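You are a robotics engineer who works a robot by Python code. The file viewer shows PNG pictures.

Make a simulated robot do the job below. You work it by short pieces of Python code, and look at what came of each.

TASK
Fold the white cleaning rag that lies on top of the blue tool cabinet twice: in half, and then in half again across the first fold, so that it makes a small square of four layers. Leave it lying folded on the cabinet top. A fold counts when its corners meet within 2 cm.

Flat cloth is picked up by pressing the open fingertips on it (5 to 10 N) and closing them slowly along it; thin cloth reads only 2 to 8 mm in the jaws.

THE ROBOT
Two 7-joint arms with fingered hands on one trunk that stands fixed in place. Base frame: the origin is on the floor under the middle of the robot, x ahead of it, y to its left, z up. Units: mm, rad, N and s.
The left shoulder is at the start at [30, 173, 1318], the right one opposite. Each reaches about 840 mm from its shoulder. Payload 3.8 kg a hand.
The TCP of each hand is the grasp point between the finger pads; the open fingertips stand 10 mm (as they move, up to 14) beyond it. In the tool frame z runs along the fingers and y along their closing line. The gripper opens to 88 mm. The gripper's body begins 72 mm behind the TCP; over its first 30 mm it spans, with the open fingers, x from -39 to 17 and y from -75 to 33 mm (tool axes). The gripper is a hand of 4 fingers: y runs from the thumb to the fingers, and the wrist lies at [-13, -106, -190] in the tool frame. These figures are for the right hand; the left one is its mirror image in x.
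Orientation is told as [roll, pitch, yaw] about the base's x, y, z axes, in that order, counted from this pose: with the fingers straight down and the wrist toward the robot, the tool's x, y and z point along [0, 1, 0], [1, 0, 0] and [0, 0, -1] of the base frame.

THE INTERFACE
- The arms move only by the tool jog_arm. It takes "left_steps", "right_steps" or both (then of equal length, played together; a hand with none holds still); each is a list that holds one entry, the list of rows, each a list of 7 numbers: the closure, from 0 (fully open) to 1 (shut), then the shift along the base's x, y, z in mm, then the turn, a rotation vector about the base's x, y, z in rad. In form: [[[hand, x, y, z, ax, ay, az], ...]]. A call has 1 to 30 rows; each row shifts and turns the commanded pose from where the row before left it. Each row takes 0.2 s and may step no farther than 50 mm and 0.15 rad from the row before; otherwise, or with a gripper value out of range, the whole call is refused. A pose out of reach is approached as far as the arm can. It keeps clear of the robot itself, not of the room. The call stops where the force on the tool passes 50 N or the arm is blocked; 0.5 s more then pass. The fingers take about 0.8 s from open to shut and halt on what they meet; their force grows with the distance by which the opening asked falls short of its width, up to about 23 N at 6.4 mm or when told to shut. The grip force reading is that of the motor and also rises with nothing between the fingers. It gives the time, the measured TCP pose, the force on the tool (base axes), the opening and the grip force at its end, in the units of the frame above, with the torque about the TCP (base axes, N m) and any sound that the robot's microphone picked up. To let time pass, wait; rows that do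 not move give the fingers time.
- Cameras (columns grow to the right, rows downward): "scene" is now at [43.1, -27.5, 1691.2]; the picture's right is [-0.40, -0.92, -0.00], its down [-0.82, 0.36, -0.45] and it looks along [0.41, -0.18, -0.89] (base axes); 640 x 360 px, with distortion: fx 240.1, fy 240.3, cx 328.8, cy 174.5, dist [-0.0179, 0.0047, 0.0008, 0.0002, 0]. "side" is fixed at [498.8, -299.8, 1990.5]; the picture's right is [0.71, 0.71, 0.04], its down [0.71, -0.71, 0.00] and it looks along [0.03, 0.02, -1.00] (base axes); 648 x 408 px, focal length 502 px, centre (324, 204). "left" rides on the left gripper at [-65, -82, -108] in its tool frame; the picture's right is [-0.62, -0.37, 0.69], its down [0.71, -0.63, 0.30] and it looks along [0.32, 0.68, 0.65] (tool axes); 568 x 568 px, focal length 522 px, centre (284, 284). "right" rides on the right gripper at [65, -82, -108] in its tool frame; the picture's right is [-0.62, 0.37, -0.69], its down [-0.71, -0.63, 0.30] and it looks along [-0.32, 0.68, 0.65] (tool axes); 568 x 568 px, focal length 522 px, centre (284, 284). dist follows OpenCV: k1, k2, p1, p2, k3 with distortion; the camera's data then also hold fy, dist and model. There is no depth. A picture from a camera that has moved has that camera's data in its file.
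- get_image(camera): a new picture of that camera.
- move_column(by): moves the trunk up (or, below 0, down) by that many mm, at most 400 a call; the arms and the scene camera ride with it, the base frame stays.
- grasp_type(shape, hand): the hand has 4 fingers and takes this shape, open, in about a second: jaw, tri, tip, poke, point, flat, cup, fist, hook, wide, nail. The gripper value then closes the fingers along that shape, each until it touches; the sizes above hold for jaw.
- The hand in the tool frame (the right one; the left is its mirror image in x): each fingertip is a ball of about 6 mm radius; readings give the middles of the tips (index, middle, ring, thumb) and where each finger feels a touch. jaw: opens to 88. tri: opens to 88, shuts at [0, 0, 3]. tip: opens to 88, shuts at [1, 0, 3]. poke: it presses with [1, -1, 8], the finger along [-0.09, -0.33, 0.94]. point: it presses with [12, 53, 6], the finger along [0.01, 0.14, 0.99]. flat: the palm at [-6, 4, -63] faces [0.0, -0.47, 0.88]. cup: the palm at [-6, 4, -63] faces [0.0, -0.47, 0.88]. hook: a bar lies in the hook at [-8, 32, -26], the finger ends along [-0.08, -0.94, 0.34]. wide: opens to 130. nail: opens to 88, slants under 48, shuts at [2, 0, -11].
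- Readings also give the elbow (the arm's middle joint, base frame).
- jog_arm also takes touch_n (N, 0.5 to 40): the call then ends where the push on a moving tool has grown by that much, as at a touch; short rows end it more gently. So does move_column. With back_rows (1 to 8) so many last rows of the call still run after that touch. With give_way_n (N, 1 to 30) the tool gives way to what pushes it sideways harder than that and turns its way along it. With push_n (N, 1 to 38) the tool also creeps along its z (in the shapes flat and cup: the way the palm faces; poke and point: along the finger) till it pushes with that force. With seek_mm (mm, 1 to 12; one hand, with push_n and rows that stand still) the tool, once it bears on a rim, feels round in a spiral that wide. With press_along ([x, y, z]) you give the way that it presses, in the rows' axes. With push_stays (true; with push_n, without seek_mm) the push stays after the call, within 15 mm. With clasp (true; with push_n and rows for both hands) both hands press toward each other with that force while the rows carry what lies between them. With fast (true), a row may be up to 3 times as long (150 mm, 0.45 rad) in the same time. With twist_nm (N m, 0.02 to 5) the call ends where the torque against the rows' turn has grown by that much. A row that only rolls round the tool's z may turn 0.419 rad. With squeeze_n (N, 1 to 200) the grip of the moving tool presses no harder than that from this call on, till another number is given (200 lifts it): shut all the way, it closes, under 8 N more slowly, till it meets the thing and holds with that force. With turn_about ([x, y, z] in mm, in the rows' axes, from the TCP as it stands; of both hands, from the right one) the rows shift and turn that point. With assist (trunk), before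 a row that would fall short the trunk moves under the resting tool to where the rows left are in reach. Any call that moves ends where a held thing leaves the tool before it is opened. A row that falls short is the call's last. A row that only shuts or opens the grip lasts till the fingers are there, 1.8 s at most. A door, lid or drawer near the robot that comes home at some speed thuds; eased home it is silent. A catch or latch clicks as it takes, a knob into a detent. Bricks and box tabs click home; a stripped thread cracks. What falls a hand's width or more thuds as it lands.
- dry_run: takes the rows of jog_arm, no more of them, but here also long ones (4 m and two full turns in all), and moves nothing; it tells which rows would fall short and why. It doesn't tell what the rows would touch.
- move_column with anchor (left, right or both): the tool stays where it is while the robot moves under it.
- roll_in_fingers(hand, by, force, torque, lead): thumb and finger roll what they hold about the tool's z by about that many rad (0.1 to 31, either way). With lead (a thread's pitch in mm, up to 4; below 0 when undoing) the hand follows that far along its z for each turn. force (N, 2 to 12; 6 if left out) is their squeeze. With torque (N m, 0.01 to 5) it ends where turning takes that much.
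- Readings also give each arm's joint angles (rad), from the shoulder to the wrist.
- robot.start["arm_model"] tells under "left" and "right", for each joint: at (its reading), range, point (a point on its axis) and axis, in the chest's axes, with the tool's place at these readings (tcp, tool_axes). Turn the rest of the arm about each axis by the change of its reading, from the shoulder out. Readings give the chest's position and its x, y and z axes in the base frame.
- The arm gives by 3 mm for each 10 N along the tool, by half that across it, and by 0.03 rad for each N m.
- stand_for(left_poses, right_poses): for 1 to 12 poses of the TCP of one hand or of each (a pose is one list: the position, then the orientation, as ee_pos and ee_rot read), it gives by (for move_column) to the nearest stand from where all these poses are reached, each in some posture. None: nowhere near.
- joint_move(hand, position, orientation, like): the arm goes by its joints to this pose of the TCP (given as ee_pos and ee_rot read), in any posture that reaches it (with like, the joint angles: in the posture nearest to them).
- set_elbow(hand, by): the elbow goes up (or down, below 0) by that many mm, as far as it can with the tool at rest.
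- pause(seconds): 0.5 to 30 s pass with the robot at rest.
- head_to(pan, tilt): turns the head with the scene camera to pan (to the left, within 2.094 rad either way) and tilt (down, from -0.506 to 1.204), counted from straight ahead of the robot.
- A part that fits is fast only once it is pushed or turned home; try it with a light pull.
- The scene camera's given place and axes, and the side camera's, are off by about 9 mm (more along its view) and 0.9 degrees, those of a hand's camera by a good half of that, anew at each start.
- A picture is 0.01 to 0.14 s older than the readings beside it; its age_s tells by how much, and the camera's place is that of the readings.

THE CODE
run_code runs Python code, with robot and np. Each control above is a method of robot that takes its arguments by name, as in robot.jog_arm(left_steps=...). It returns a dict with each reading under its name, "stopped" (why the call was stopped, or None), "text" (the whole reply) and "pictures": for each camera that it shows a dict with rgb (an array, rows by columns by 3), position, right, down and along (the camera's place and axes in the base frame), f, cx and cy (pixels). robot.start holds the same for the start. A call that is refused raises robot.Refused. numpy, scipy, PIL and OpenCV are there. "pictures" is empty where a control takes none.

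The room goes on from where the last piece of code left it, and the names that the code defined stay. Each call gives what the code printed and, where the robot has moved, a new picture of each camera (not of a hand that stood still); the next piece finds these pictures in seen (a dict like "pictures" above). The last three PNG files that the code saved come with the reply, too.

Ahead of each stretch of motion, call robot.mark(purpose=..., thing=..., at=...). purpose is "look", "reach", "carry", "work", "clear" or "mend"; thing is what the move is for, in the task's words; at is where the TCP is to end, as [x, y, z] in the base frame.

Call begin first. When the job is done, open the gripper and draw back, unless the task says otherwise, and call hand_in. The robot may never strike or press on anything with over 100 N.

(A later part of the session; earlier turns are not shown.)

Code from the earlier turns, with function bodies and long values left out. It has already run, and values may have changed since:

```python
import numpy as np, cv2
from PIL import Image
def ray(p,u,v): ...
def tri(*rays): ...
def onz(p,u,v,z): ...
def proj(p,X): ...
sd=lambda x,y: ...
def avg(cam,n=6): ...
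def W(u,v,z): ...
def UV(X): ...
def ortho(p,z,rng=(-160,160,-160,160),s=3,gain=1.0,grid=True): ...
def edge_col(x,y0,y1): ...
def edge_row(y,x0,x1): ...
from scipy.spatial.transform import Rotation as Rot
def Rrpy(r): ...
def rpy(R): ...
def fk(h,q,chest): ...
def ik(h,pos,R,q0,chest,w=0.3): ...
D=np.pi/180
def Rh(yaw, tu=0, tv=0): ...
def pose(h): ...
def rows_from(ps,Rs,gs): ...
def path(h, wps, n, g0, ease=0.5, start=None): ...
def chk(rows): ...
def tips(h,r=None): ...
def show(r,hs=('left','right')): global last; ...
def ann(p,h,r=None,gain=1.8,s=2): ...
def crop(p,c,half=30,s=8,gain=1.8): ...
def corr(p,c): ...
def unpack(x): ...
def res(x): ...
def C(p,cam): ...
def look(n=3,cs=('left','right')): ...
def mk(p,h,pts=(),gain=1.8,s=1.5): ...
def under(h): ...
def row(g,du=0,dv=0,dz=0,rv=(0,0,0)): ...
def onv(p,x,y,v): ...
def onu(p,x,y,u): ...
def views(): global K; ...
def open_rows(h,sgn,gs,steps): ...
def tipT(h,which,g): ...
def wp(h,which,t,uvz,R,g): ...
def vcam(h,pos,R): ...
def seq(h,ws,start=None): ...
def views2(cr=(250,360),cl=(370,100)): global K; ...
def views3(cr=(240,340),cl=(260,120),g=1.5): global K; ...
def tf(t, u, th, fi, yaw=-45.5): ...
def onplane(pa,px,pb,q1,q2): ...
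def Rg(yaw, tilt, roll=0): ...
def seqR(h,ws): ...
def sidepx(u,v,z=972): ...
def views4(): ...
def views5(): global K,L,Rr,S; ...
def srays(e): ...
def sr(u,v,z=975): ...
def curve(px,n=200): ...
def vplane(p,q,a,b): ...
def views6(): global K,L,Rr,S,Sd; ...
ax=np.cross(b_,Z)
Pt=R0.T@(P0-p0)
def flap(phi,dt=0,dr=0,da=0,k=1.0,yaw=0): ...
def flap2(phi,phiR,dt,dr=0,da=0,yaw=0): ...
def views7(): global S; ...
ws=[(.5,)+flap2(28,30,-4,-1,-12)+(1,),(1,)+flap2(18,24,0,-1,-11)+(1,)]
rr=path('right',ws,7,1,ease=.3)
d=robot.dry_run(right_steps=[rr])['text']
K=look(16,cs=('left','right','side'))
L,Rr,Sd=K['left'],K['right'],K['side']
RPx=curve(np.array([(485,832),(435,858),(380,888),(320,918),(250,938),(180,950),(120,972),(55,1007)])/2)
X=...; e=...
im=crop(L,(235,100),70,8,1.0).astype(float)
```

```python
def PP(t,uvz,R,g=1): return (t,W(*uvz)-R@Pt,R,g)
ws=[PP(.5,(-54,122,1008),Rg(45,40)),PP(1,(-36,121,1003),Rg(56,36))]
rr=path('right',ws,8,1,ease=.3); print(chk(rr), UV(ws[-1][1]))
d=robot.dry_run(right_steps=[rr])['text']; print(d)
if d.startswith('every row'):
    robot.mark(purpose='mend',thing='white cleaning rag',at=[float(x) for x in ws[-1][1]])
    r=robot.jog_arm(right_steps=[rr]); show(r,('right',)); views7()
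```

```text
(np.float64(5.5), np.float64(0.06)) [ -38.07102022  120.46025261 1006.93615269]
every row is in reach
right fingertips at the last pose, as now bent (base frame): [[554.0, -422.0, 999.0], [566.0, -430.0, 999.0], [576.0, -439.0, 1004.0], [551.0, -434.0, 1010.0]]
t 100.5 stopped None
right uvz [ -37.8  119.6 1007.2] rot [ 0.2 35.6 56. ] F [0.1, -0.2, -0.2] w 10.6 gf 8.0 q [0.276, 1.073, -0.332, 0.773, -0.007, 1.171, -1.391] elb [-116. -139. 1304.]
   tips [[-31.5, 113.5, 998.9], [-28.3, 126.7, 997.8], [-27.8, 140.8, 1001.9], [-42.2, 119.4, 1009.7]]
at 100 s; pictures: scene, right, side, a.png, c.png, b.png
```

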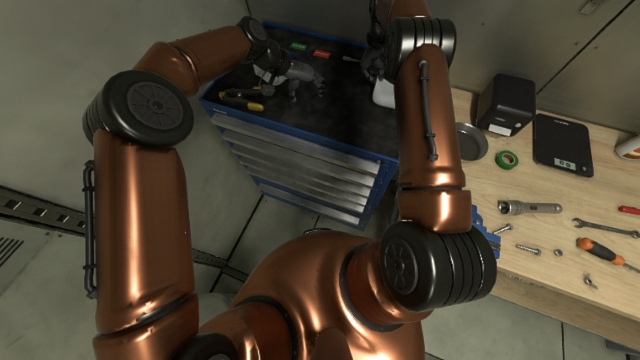

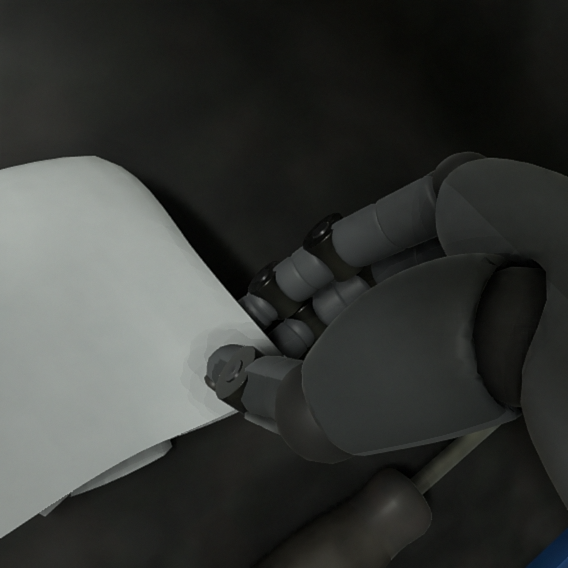

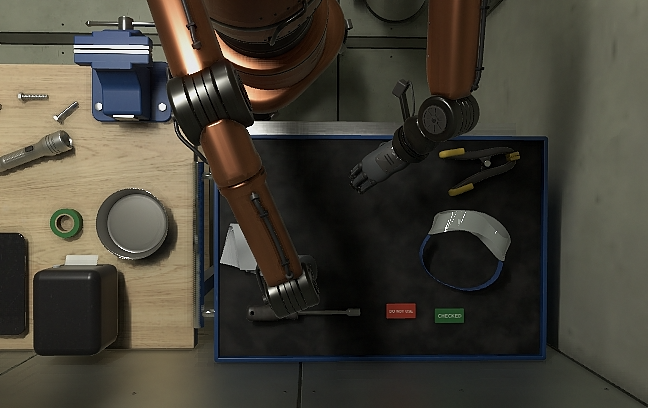

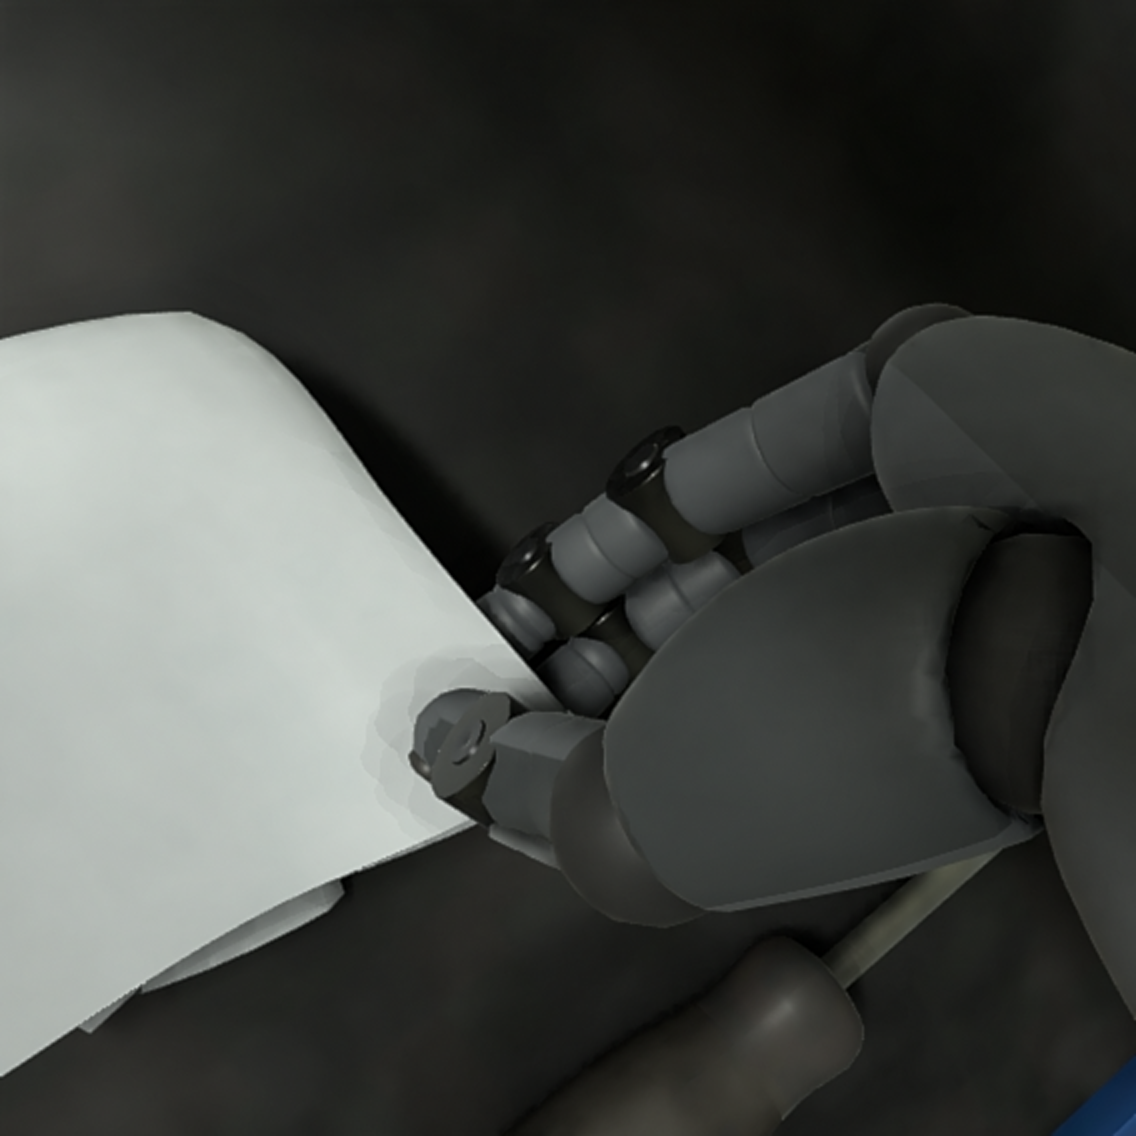

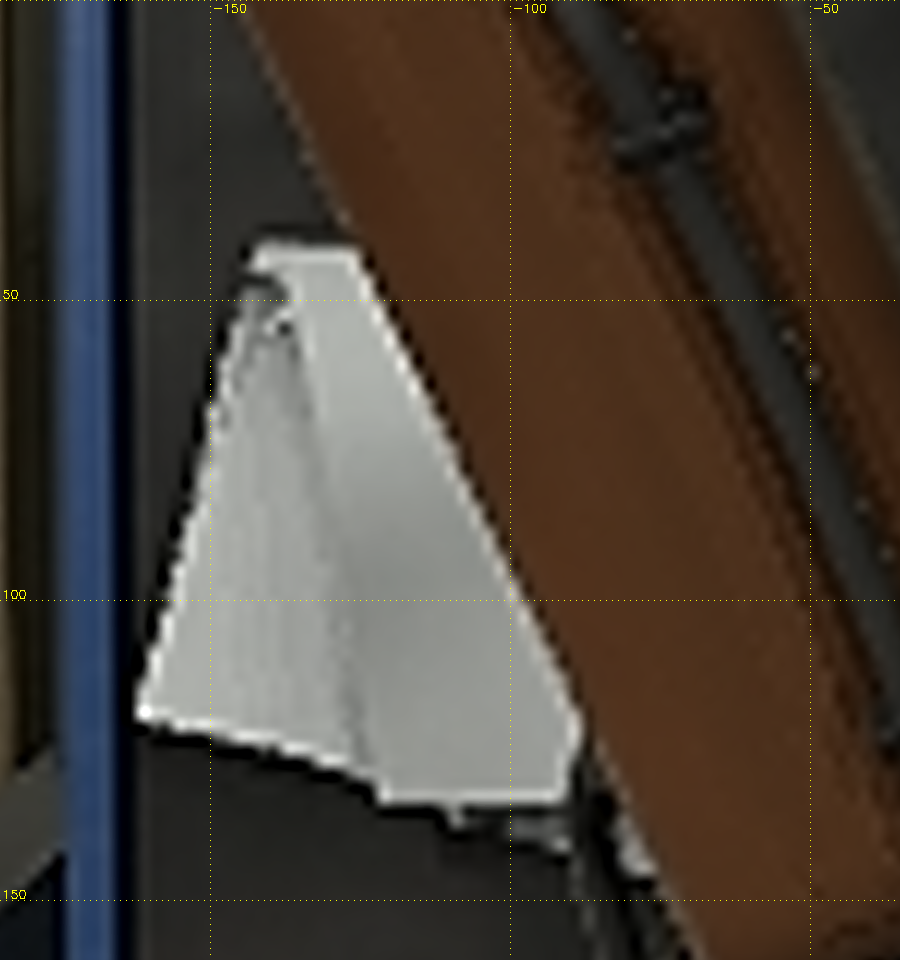

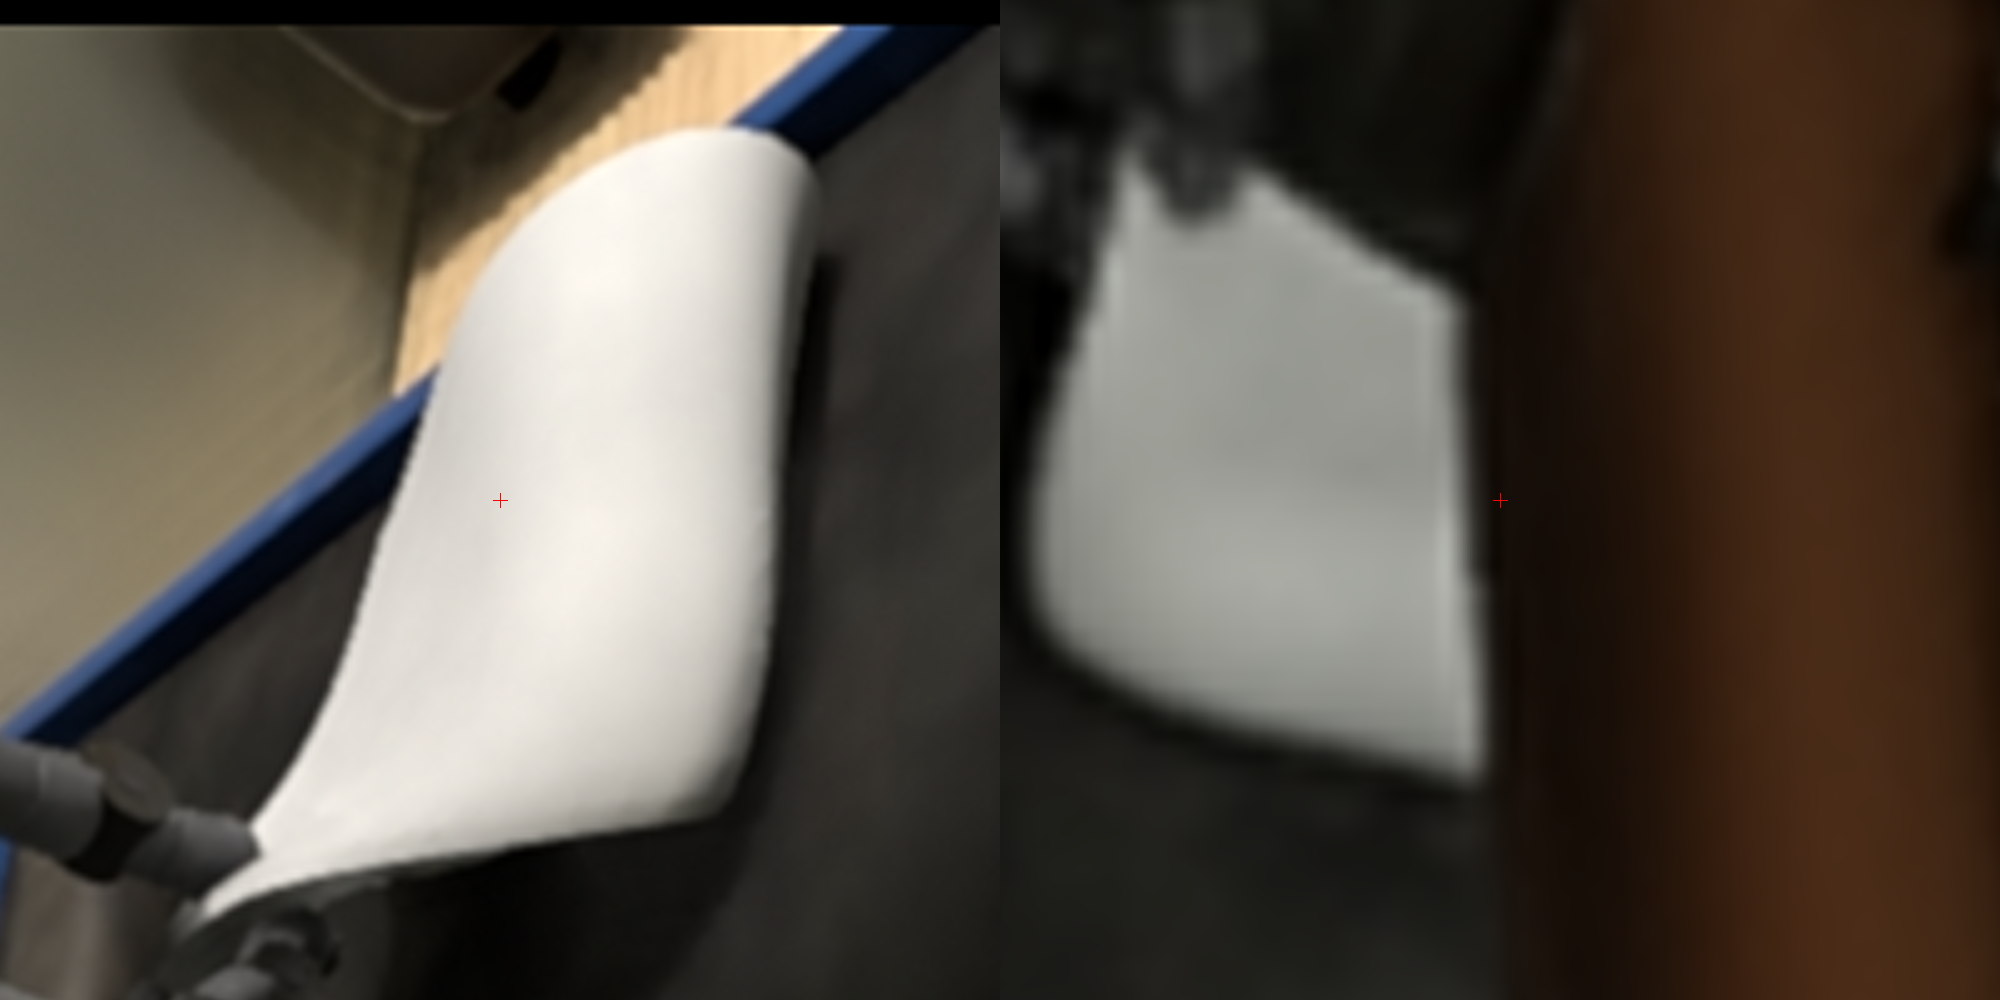

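```python
K=look(14,cs=('left','right','side')); L,Rr,Sd=K['left'],K['right'],K['side']
Image.fromarray(crop(Rr,(110,470),110,5,1.4)).save('a.png')
Image.fromarray(ortho(Sd,978,rng=(-170,-60,30,160),s=8,gain=1.2)).save('b.png')
Image.fromarray(crop(L,(205,170),50,10,3.0)).save('c.png')
X,e=tri(ray(Rr,44,516),sr(-109,137)); print('B',UV(X).round(1),e)
print('B by z',[UV(onz(Rr,44,516,z)).round(1).tolist() for z in (972,978,984)])
print('LF',[UV(onz(Rr,171.5,446,z)).round(1).tolist() for z in (967,972)])
```

```text
B [-109.3  135.8  978.9] [1.0, 1.0]
B by z [[-112.6, 138.0, 972.0], [-110.3, 135.5, 978.0], [-108.1, 132.9, 984.0]]
LF [[-70.8, 145.9, 967.0], [-70.2, 143.6, 972.0]]
at 100 s; pictures: a.png, b.png, c.png
```

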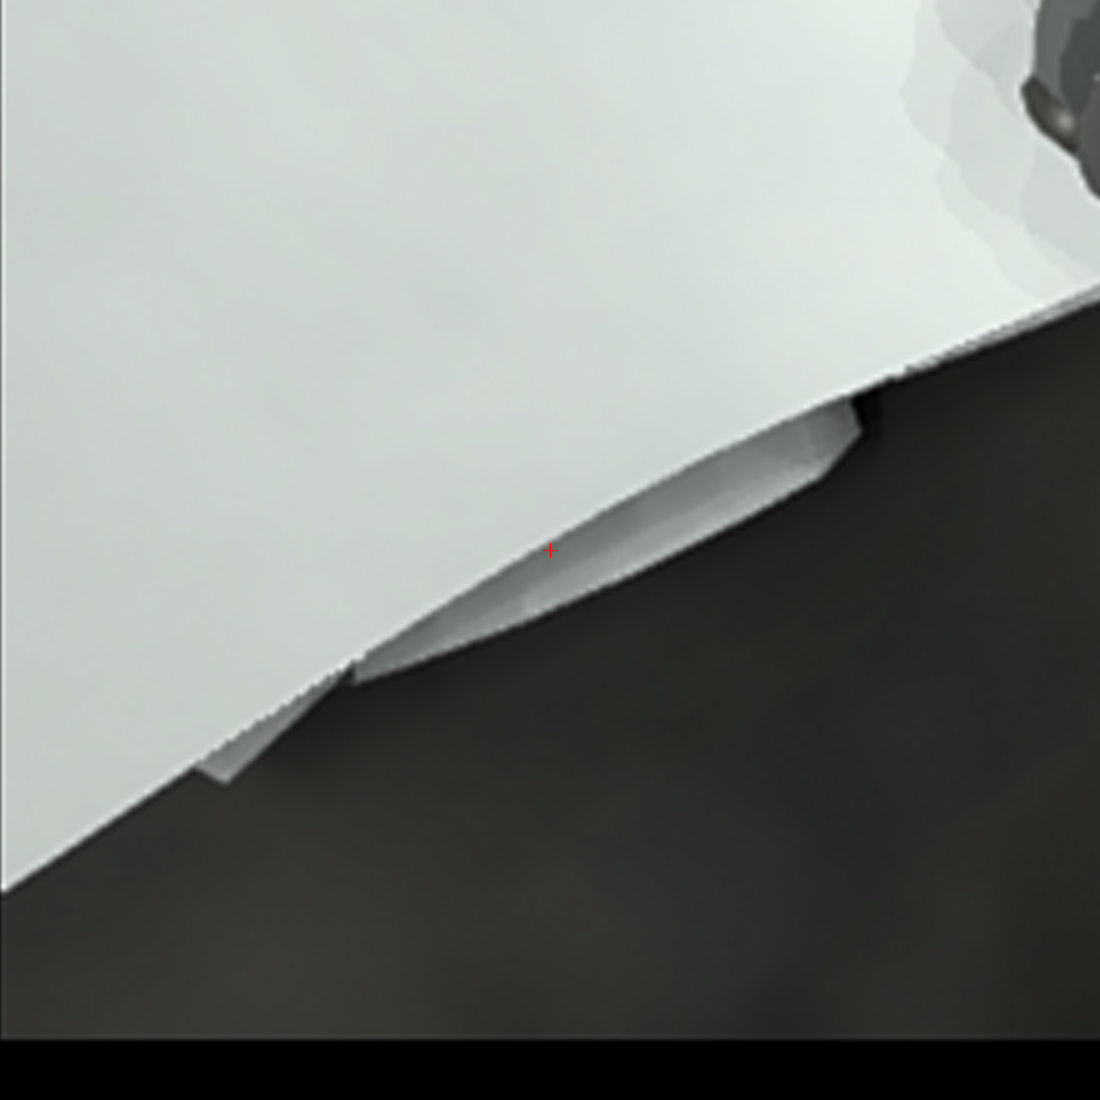

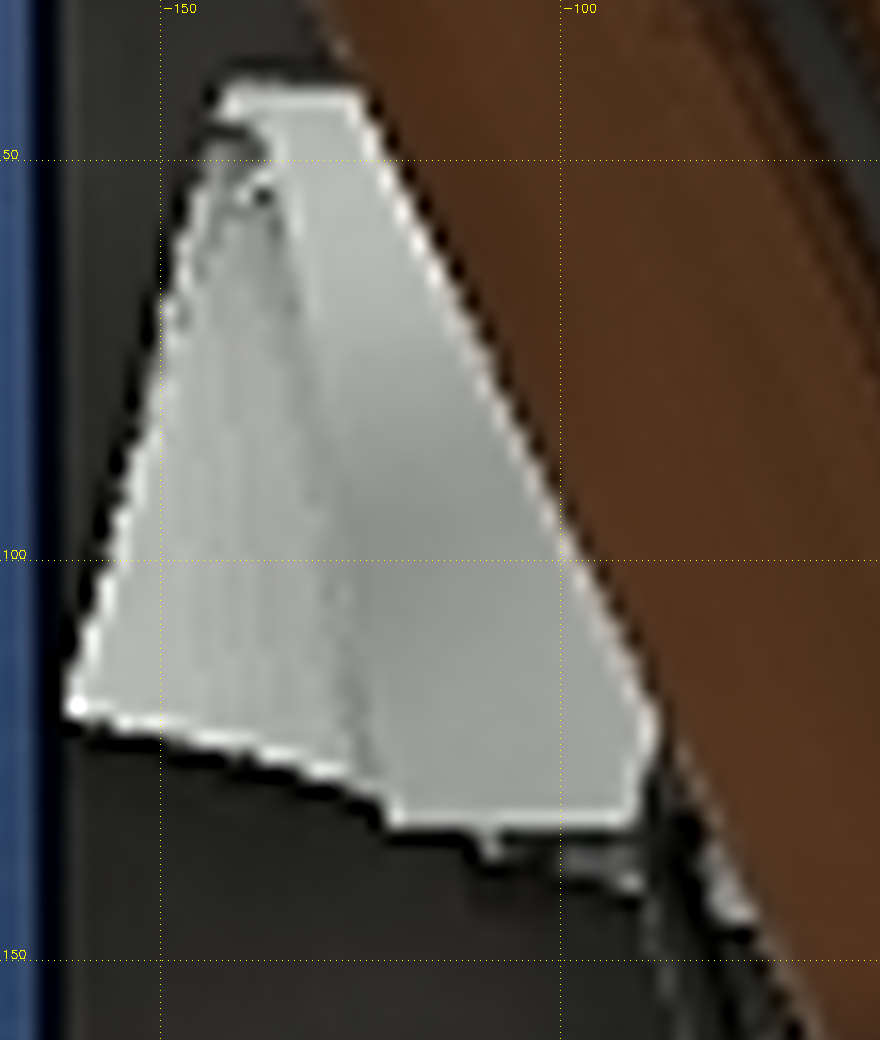

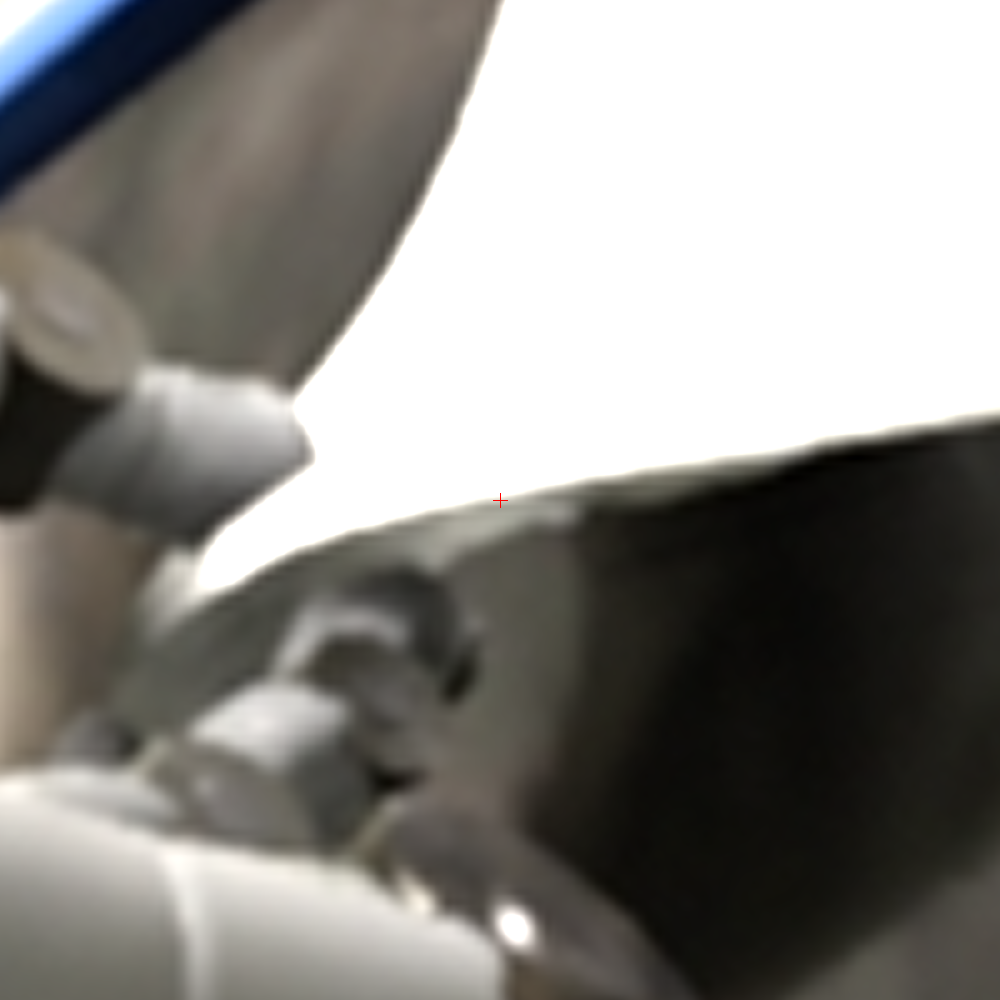

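```python
ws=[PP(.3,(-43,123,995),Rg(52,39)),PP(.65,(-59,126,993),Rg(44,42)),PP(1,(-74,126,993),Rg(36,43))]
rr=path('right',ws,12,1,ease=.3); print(chk(rr), UV(ws[-1][1]))
d=robot.dry_run(right_steps=[rr])['text']; print(d)
if d.startswith('every row'):
    robot.mark(purpose='mend',thing='white cleaning rag',at=[float(x) for x in ws[-1][1]])
    r=robot.jog_arm(right_steps=[rr]); show(r,('right',)); views6()
```

```text
(np.float64(4.8), np.float64(0.041)) [-75.27351878 124.8617642  997.14201873]
every row is in reach
right fingertips at the last pose, as now bent (base frame): [[533.0, -454.0, 988.0], [542.0, -465.0, 988.0], [549.0, -477.0, 993.0], [527.0, -463.0, 1001.0]]
t 103.5 stopped None
right uvz [-74.8 123.6 998.3] rot [ 0.  43.4 35.5] F [0.3, 0.3, -0.2] w 10.5 gf 7.6 q [0.311, 1.171, -0.433, 0.613, -0.012, 1.283, -1.07] elb [-115. -133. 1268.]
   tips [[-68.0, 120.0, 989.1], [-69.6, 133.4, 988.0], [-73.5, 146.9, 992.4], [-78.5, 122.0, 1001.3]]
at 103 s; pictures: scene, right, side, a.png, b.png, c.png
```

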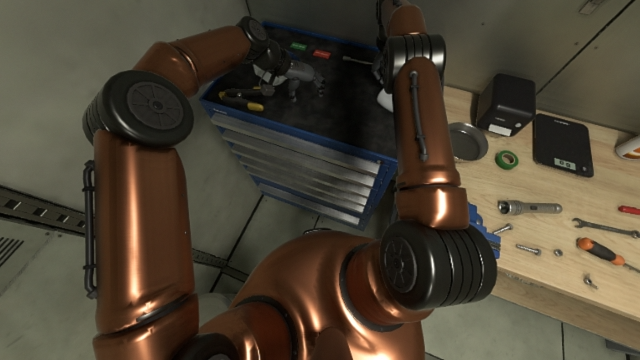

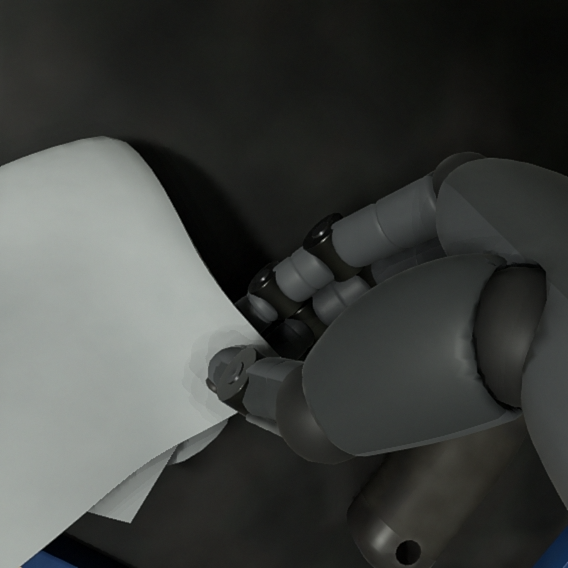

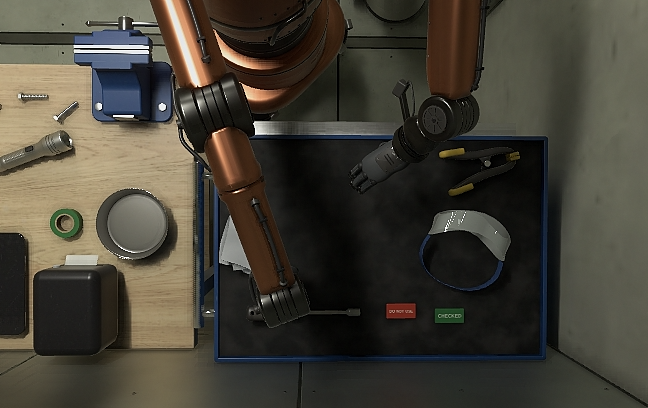

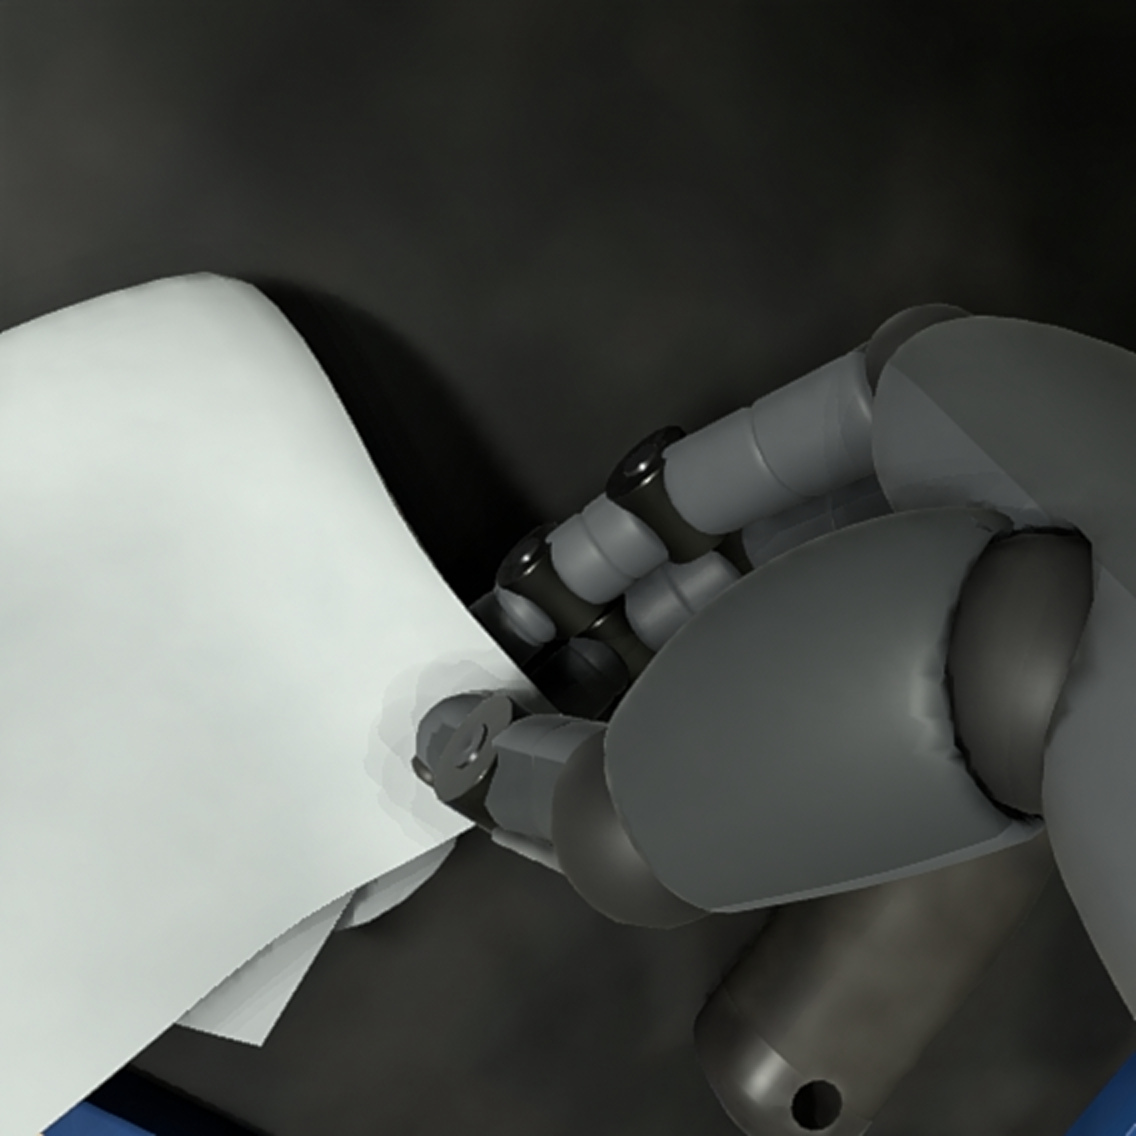

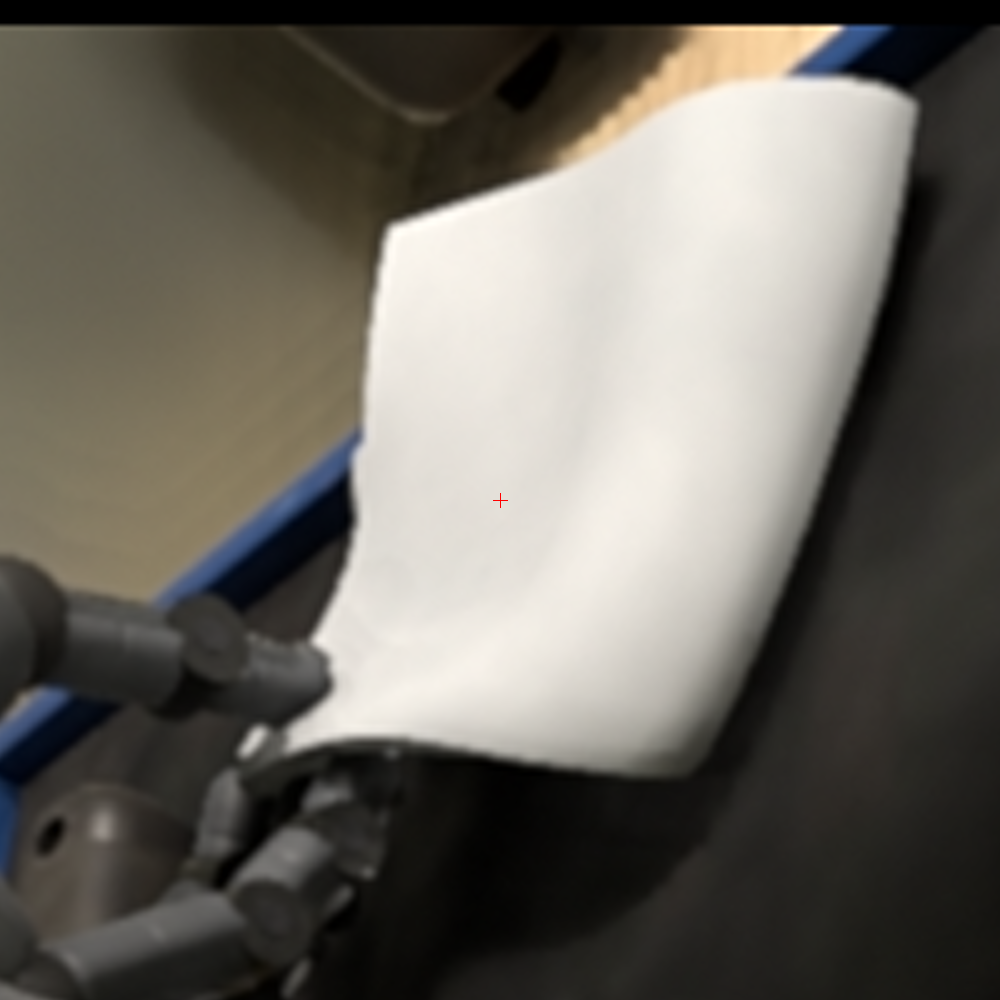

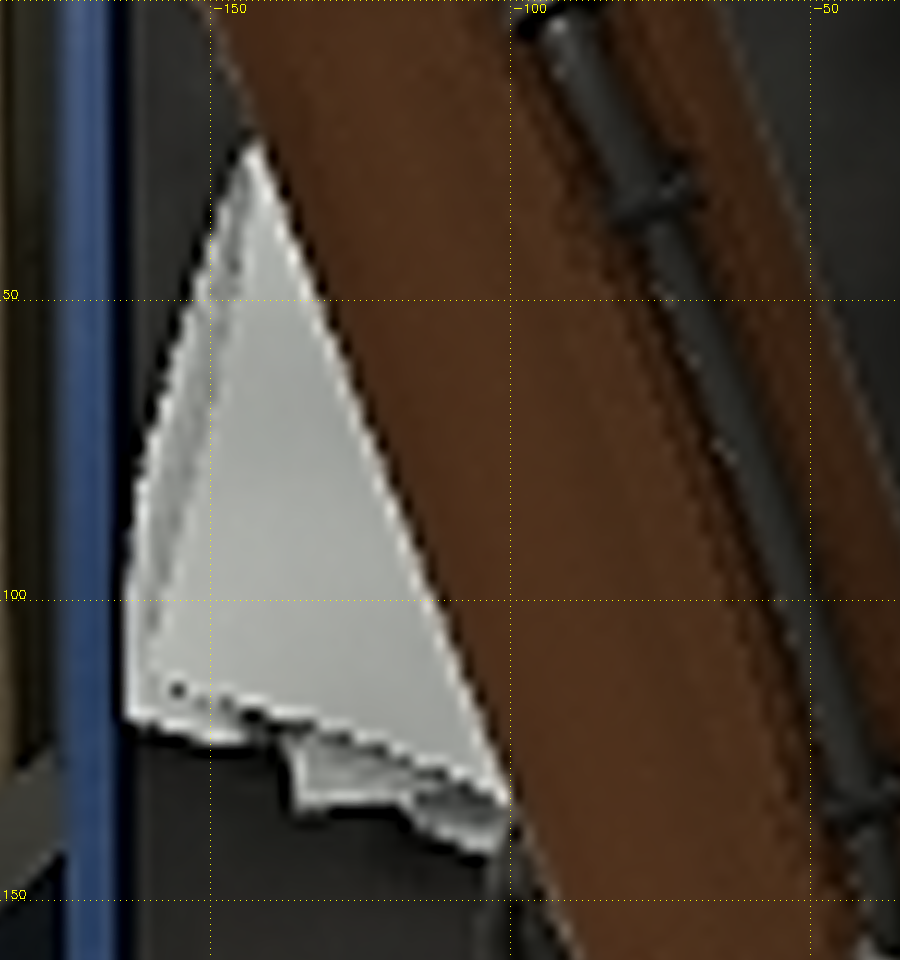

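```python
K=look(14,cs=('left','right','side')); L,Rr,Sd=K['left'],K['right'],K['side']
Image.fromarray(crop(Rr,(150,470),95,6,1.3)).save('a.png')
Image.fromarray(ortho(Sd,980,rng=(-175,-85,60,160),s=11,gain=1.2)).save('b.png')
Image.fromarray(crop(L,(220,150),55,10,3.2)).save('c.png')
X,e=tri(ray(Rr,131,522.5),sr(-135.5,135)); print('B',UV(X).round(1),e)
X,e=tri(ray(Rr,131,522.5),ray(L,205.5,86)); print('B',UV(X).round(1),e)
X,e=tri(ray(L,212.5,40.5),sr(-160,112)); print('A',UV(X).round(1),e)
print('hump',[UV(onz(Rr,172,464,z)).round(1).tolist() for z in (967,975,983)],[UV(onz(Rr,227,420,z)).round(1).tolist() for z in (967,975,983)])
```

```text
B [-133.5  131.9  991.4] [0.8, 0.8]
B [-133.4  131.5  991.6] [0.4, 0.4]
A [-155.   108.3 1004.8] [0.1, 0.1]
hump [[-124.1, 139.6, 967.0], [-120.5, 136.3, 975.0], [-116.8, 133.0, 983.0]] [[-101.3, 144.9, 967.0], [-98.8, 141.3, 975.0], [-96.3, 137.7, 983.0]]
at 103 s; pictures: a.png, b.png, c.png
```

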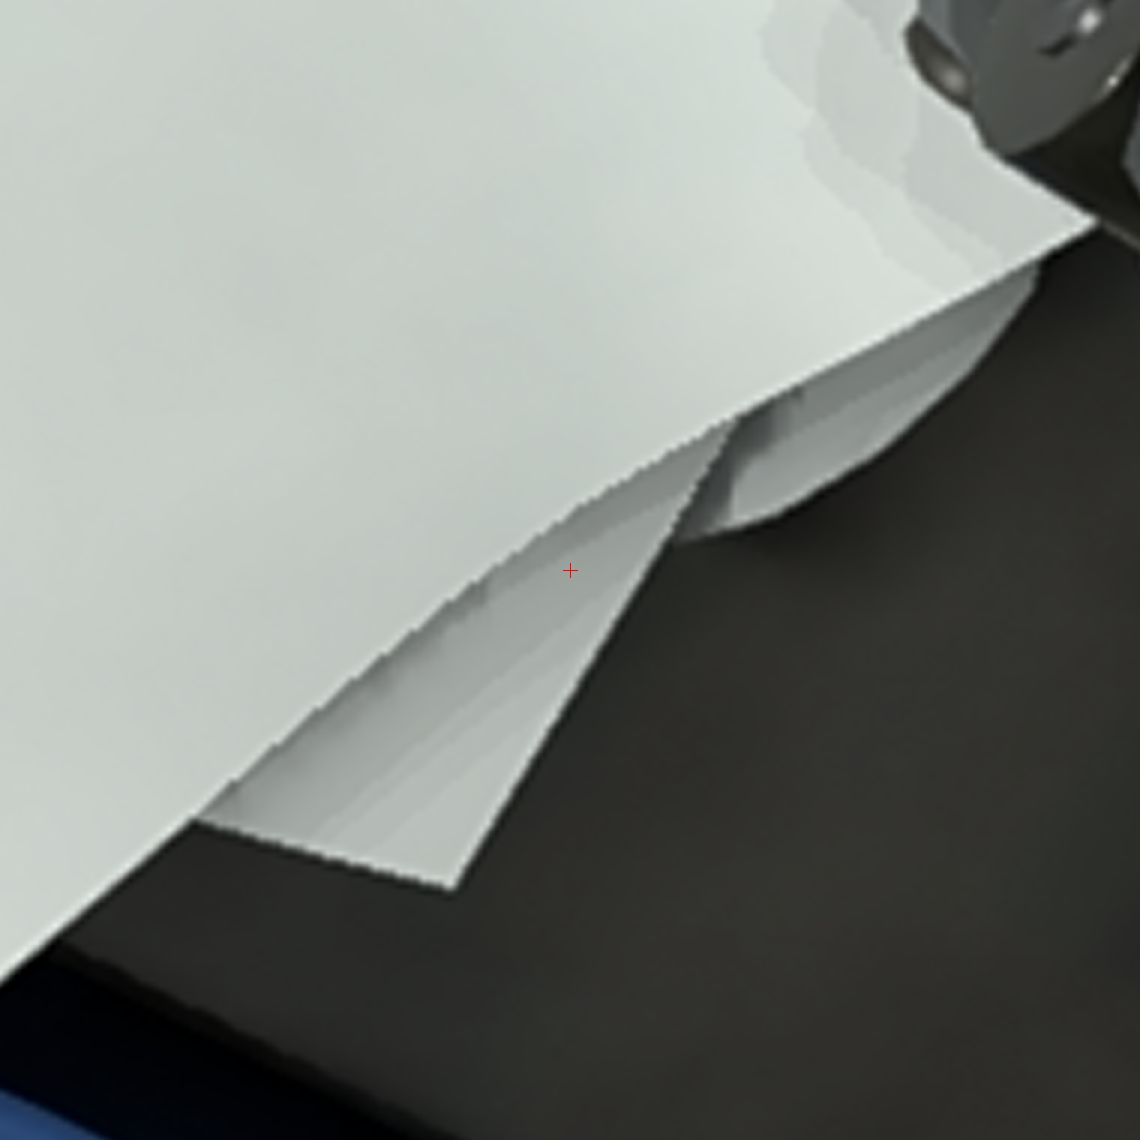

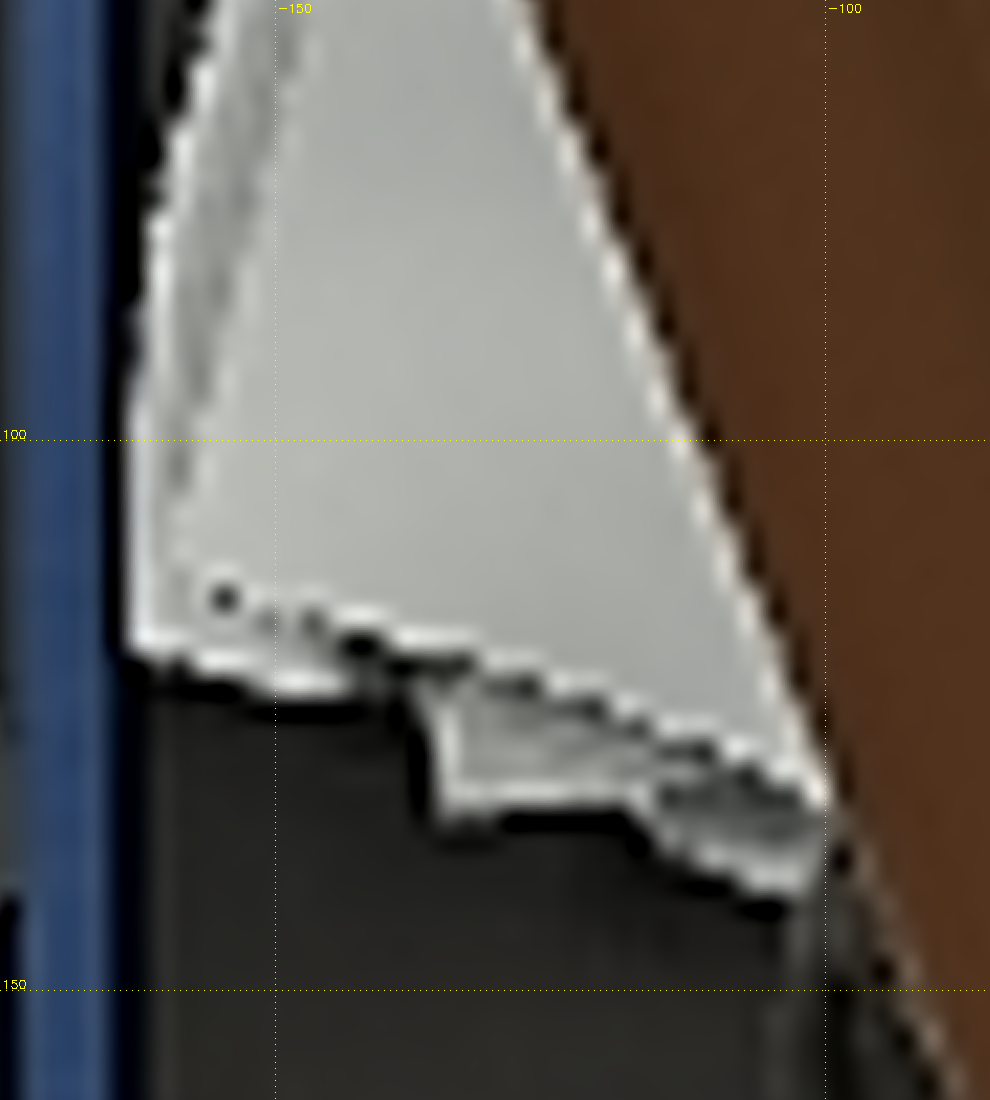

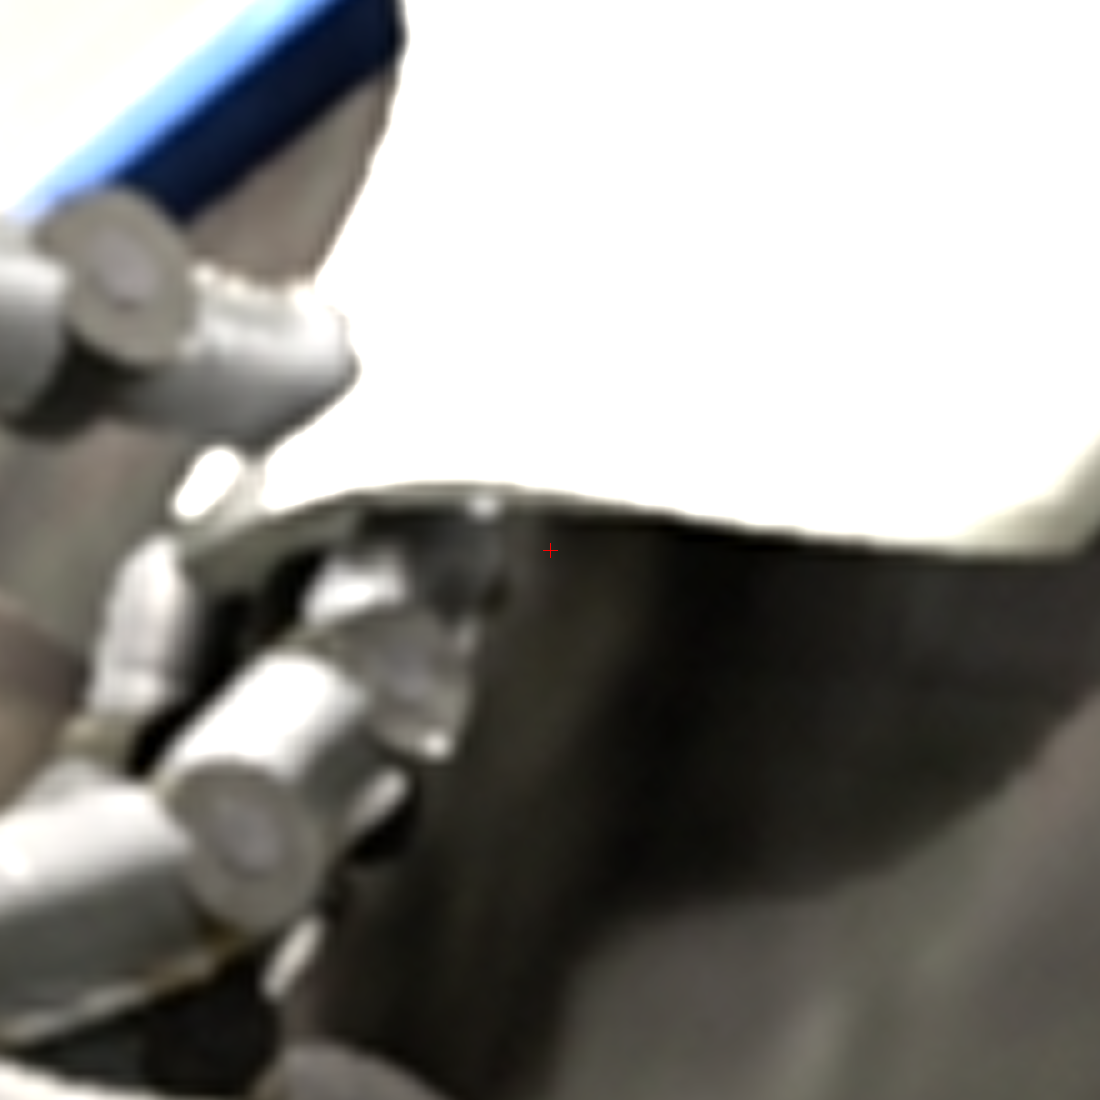

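```python
R1=flap(42,27)[1]
ws=[PP(1,(-75,120,1010),R1)]
rr=path('right',ws,8,1,ease=.4); p=ws[-1][1]
print(chk(rr), UV(p),'wrist',UV(p+R1@np.array([-13,-106,-190])).round(0),'knuckle',UV(p+R1@np.array([-9,50,-60])).round(0))
d=robot.dry_run(right_steps=[rr])['text']; print(d)
if d.startswith('every row'):
    robot.mark(purpose='mend',thing='white cleaning rag',at=[float(x) for x in ws[-1][1]])
    r=robot.jog_arm(right_steps=[rr]); show(r,('right',)); views7()
```

```text
(np.float64(2.5), np.float64(0.089)) [ -73.79994548  118.14878701 1013.89956787] wrist [  64.  135. 1182.] knuckle [-11. 161. 995.]
right hand would fall short: row 6 (row 6: the arm is stretched; short by 2.0 mm and 0.087 rad; no clear posture reaches the last pose from here; it does with the tool turned by [0.192, -0.471, 0.157] rad about the base axes; with assist the robot looks for a place from which the rows are in reach)
right fingertips at the last pose, as now bent (base frame): [[529.0, -455.0, 1001.0], [535.0, -467.0, 1004.0], [540.0, -478.0, 1014.0], [525.0, -456.0, 1017.0]]
at 103 s; pictures: scene, side
```

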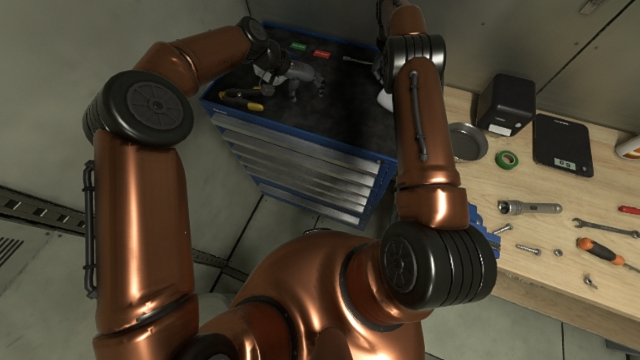

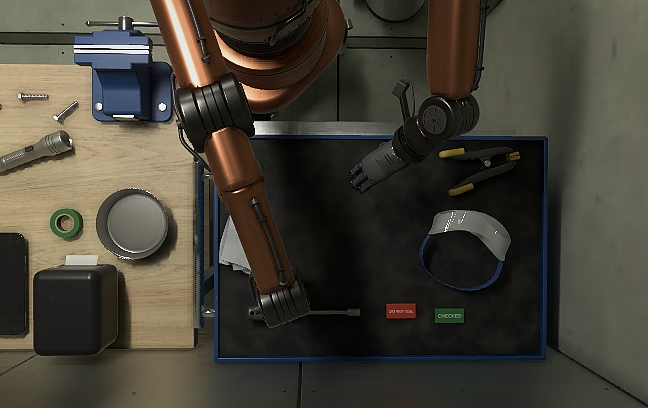

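```python
def Rq(yaw,tilt,roll): return Rot.from_rotvec(ax*roll*D).as_matrix()@Rg(yaw,tilt)
for yaw,tilt,roll in ((38,65,15),(40,68,18),(42,70,15),(36,70,22)):
    R1=Rq(yaw,tilt,roll); ws=[PP(1,(-75,121,1009),R1)]; p=ws[-1][1]
    rr=path('right',ws,8,1,ease=.4)
    print(yaw,tilt,roll,chk(rr),'wrist',UV(p+R1@np.array([-13,-106,-190])).round(0),'knuckle',UV(p+R1@np.array([5,45,-45])).round(0),UV(p+R1@np.array([20,35,-100])).round(0),robot.dry_run(right_steps=[rr])['text'][:110])
```

```text
38 65 15 (np.float64(2.3), np.float64(0.074)) wrist [  62.  104. 1182.] knuckle [-16. 127. 989.] [  33.  111. 1014.] every row is in reach
right fingertips at the last pose, as now bent (base frame): [[529.0, -455.0, 1000.0], [
40 68 18 (np.float64(2.3), np.float64(0.086)) wrist [  74.   94. 1171.] knuckle [-18. 127. 985.] [  33.  108. 1006.] every row is in reach
right fingertips at the last pose, as now bent (base frame): [[528.0, -456.0, 1000.0], [
42 70 15 (np.float64(2.3), np.float64(0.087)) wrist [  78.   99. 1167.] knuckle [-18. 124. 983.] [  32.  106. 1003.] every row is in reach
right fingertips at the last pose, as now bent (base frame): [[528.0, -456.0, 1000.0], [
36 70 22 (np.float64(2.3), np.float64(0.095)) wrist [  81.   94. 1164.] knuckle [-19. 133. 984.] [  33.  117. 1002.] every row is in reach
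right fingertips at the last pose, as now bent (base frame): [[529.0, -456.0, 1000.0], [
at 103 s; pictures: scene, side
```

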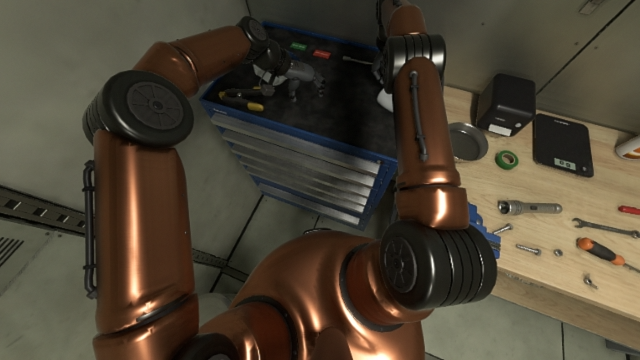

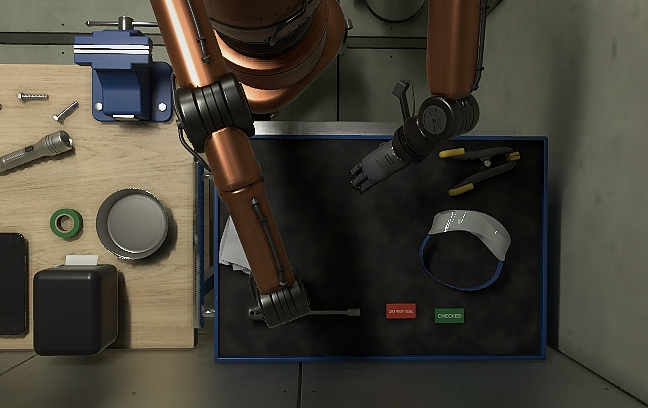

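```python
R1=Rq(36,66,15); ws=[PP(1,(-75,120,1010),R1)]
rr=path('right',ws,8,1,ease=.4)
d=robot.dry_run(right_steps=[rr])['text']; print(d)
if d.startswith('every row'):
    robot.mark(purpose='mend',thing='white cleaning rag',at=[float(x) for x in ws[-1][1]])
    r=robot.jog_arm(right_steps=[rr]); show(r,('right',)); views7()
```

```text
every row is in reach
right fingertips at the last pose, as now bent (base frame): [[528.0, -454.0, 1002.0], [537.0, -465.0, 1004.0], [544.0, -474.0, 1013.0], [524.0, -457.0, 1018.0]]
t 105.3 stopped None
right uvz [ -74.9  117.9 1013.9] rot [-34.7  63.3   4.8] F [0.1, 0.7, 0.1] w 10.4 gf 8.0 q [0.127, 1.316, -0.681, 0.571, -0.255, 1.354, -0.789] elb [ -60. -160. 1250.]
   tips [[-73.7, 116.4, 1003.5], [-73.6, 129.8, 1004.8], [-76.2, 141.9, 1012.5], [-77.8, 116.9, 1017.5]]
at 105 s; pictures: scene, right, side, a.png, c.png, b.png
```

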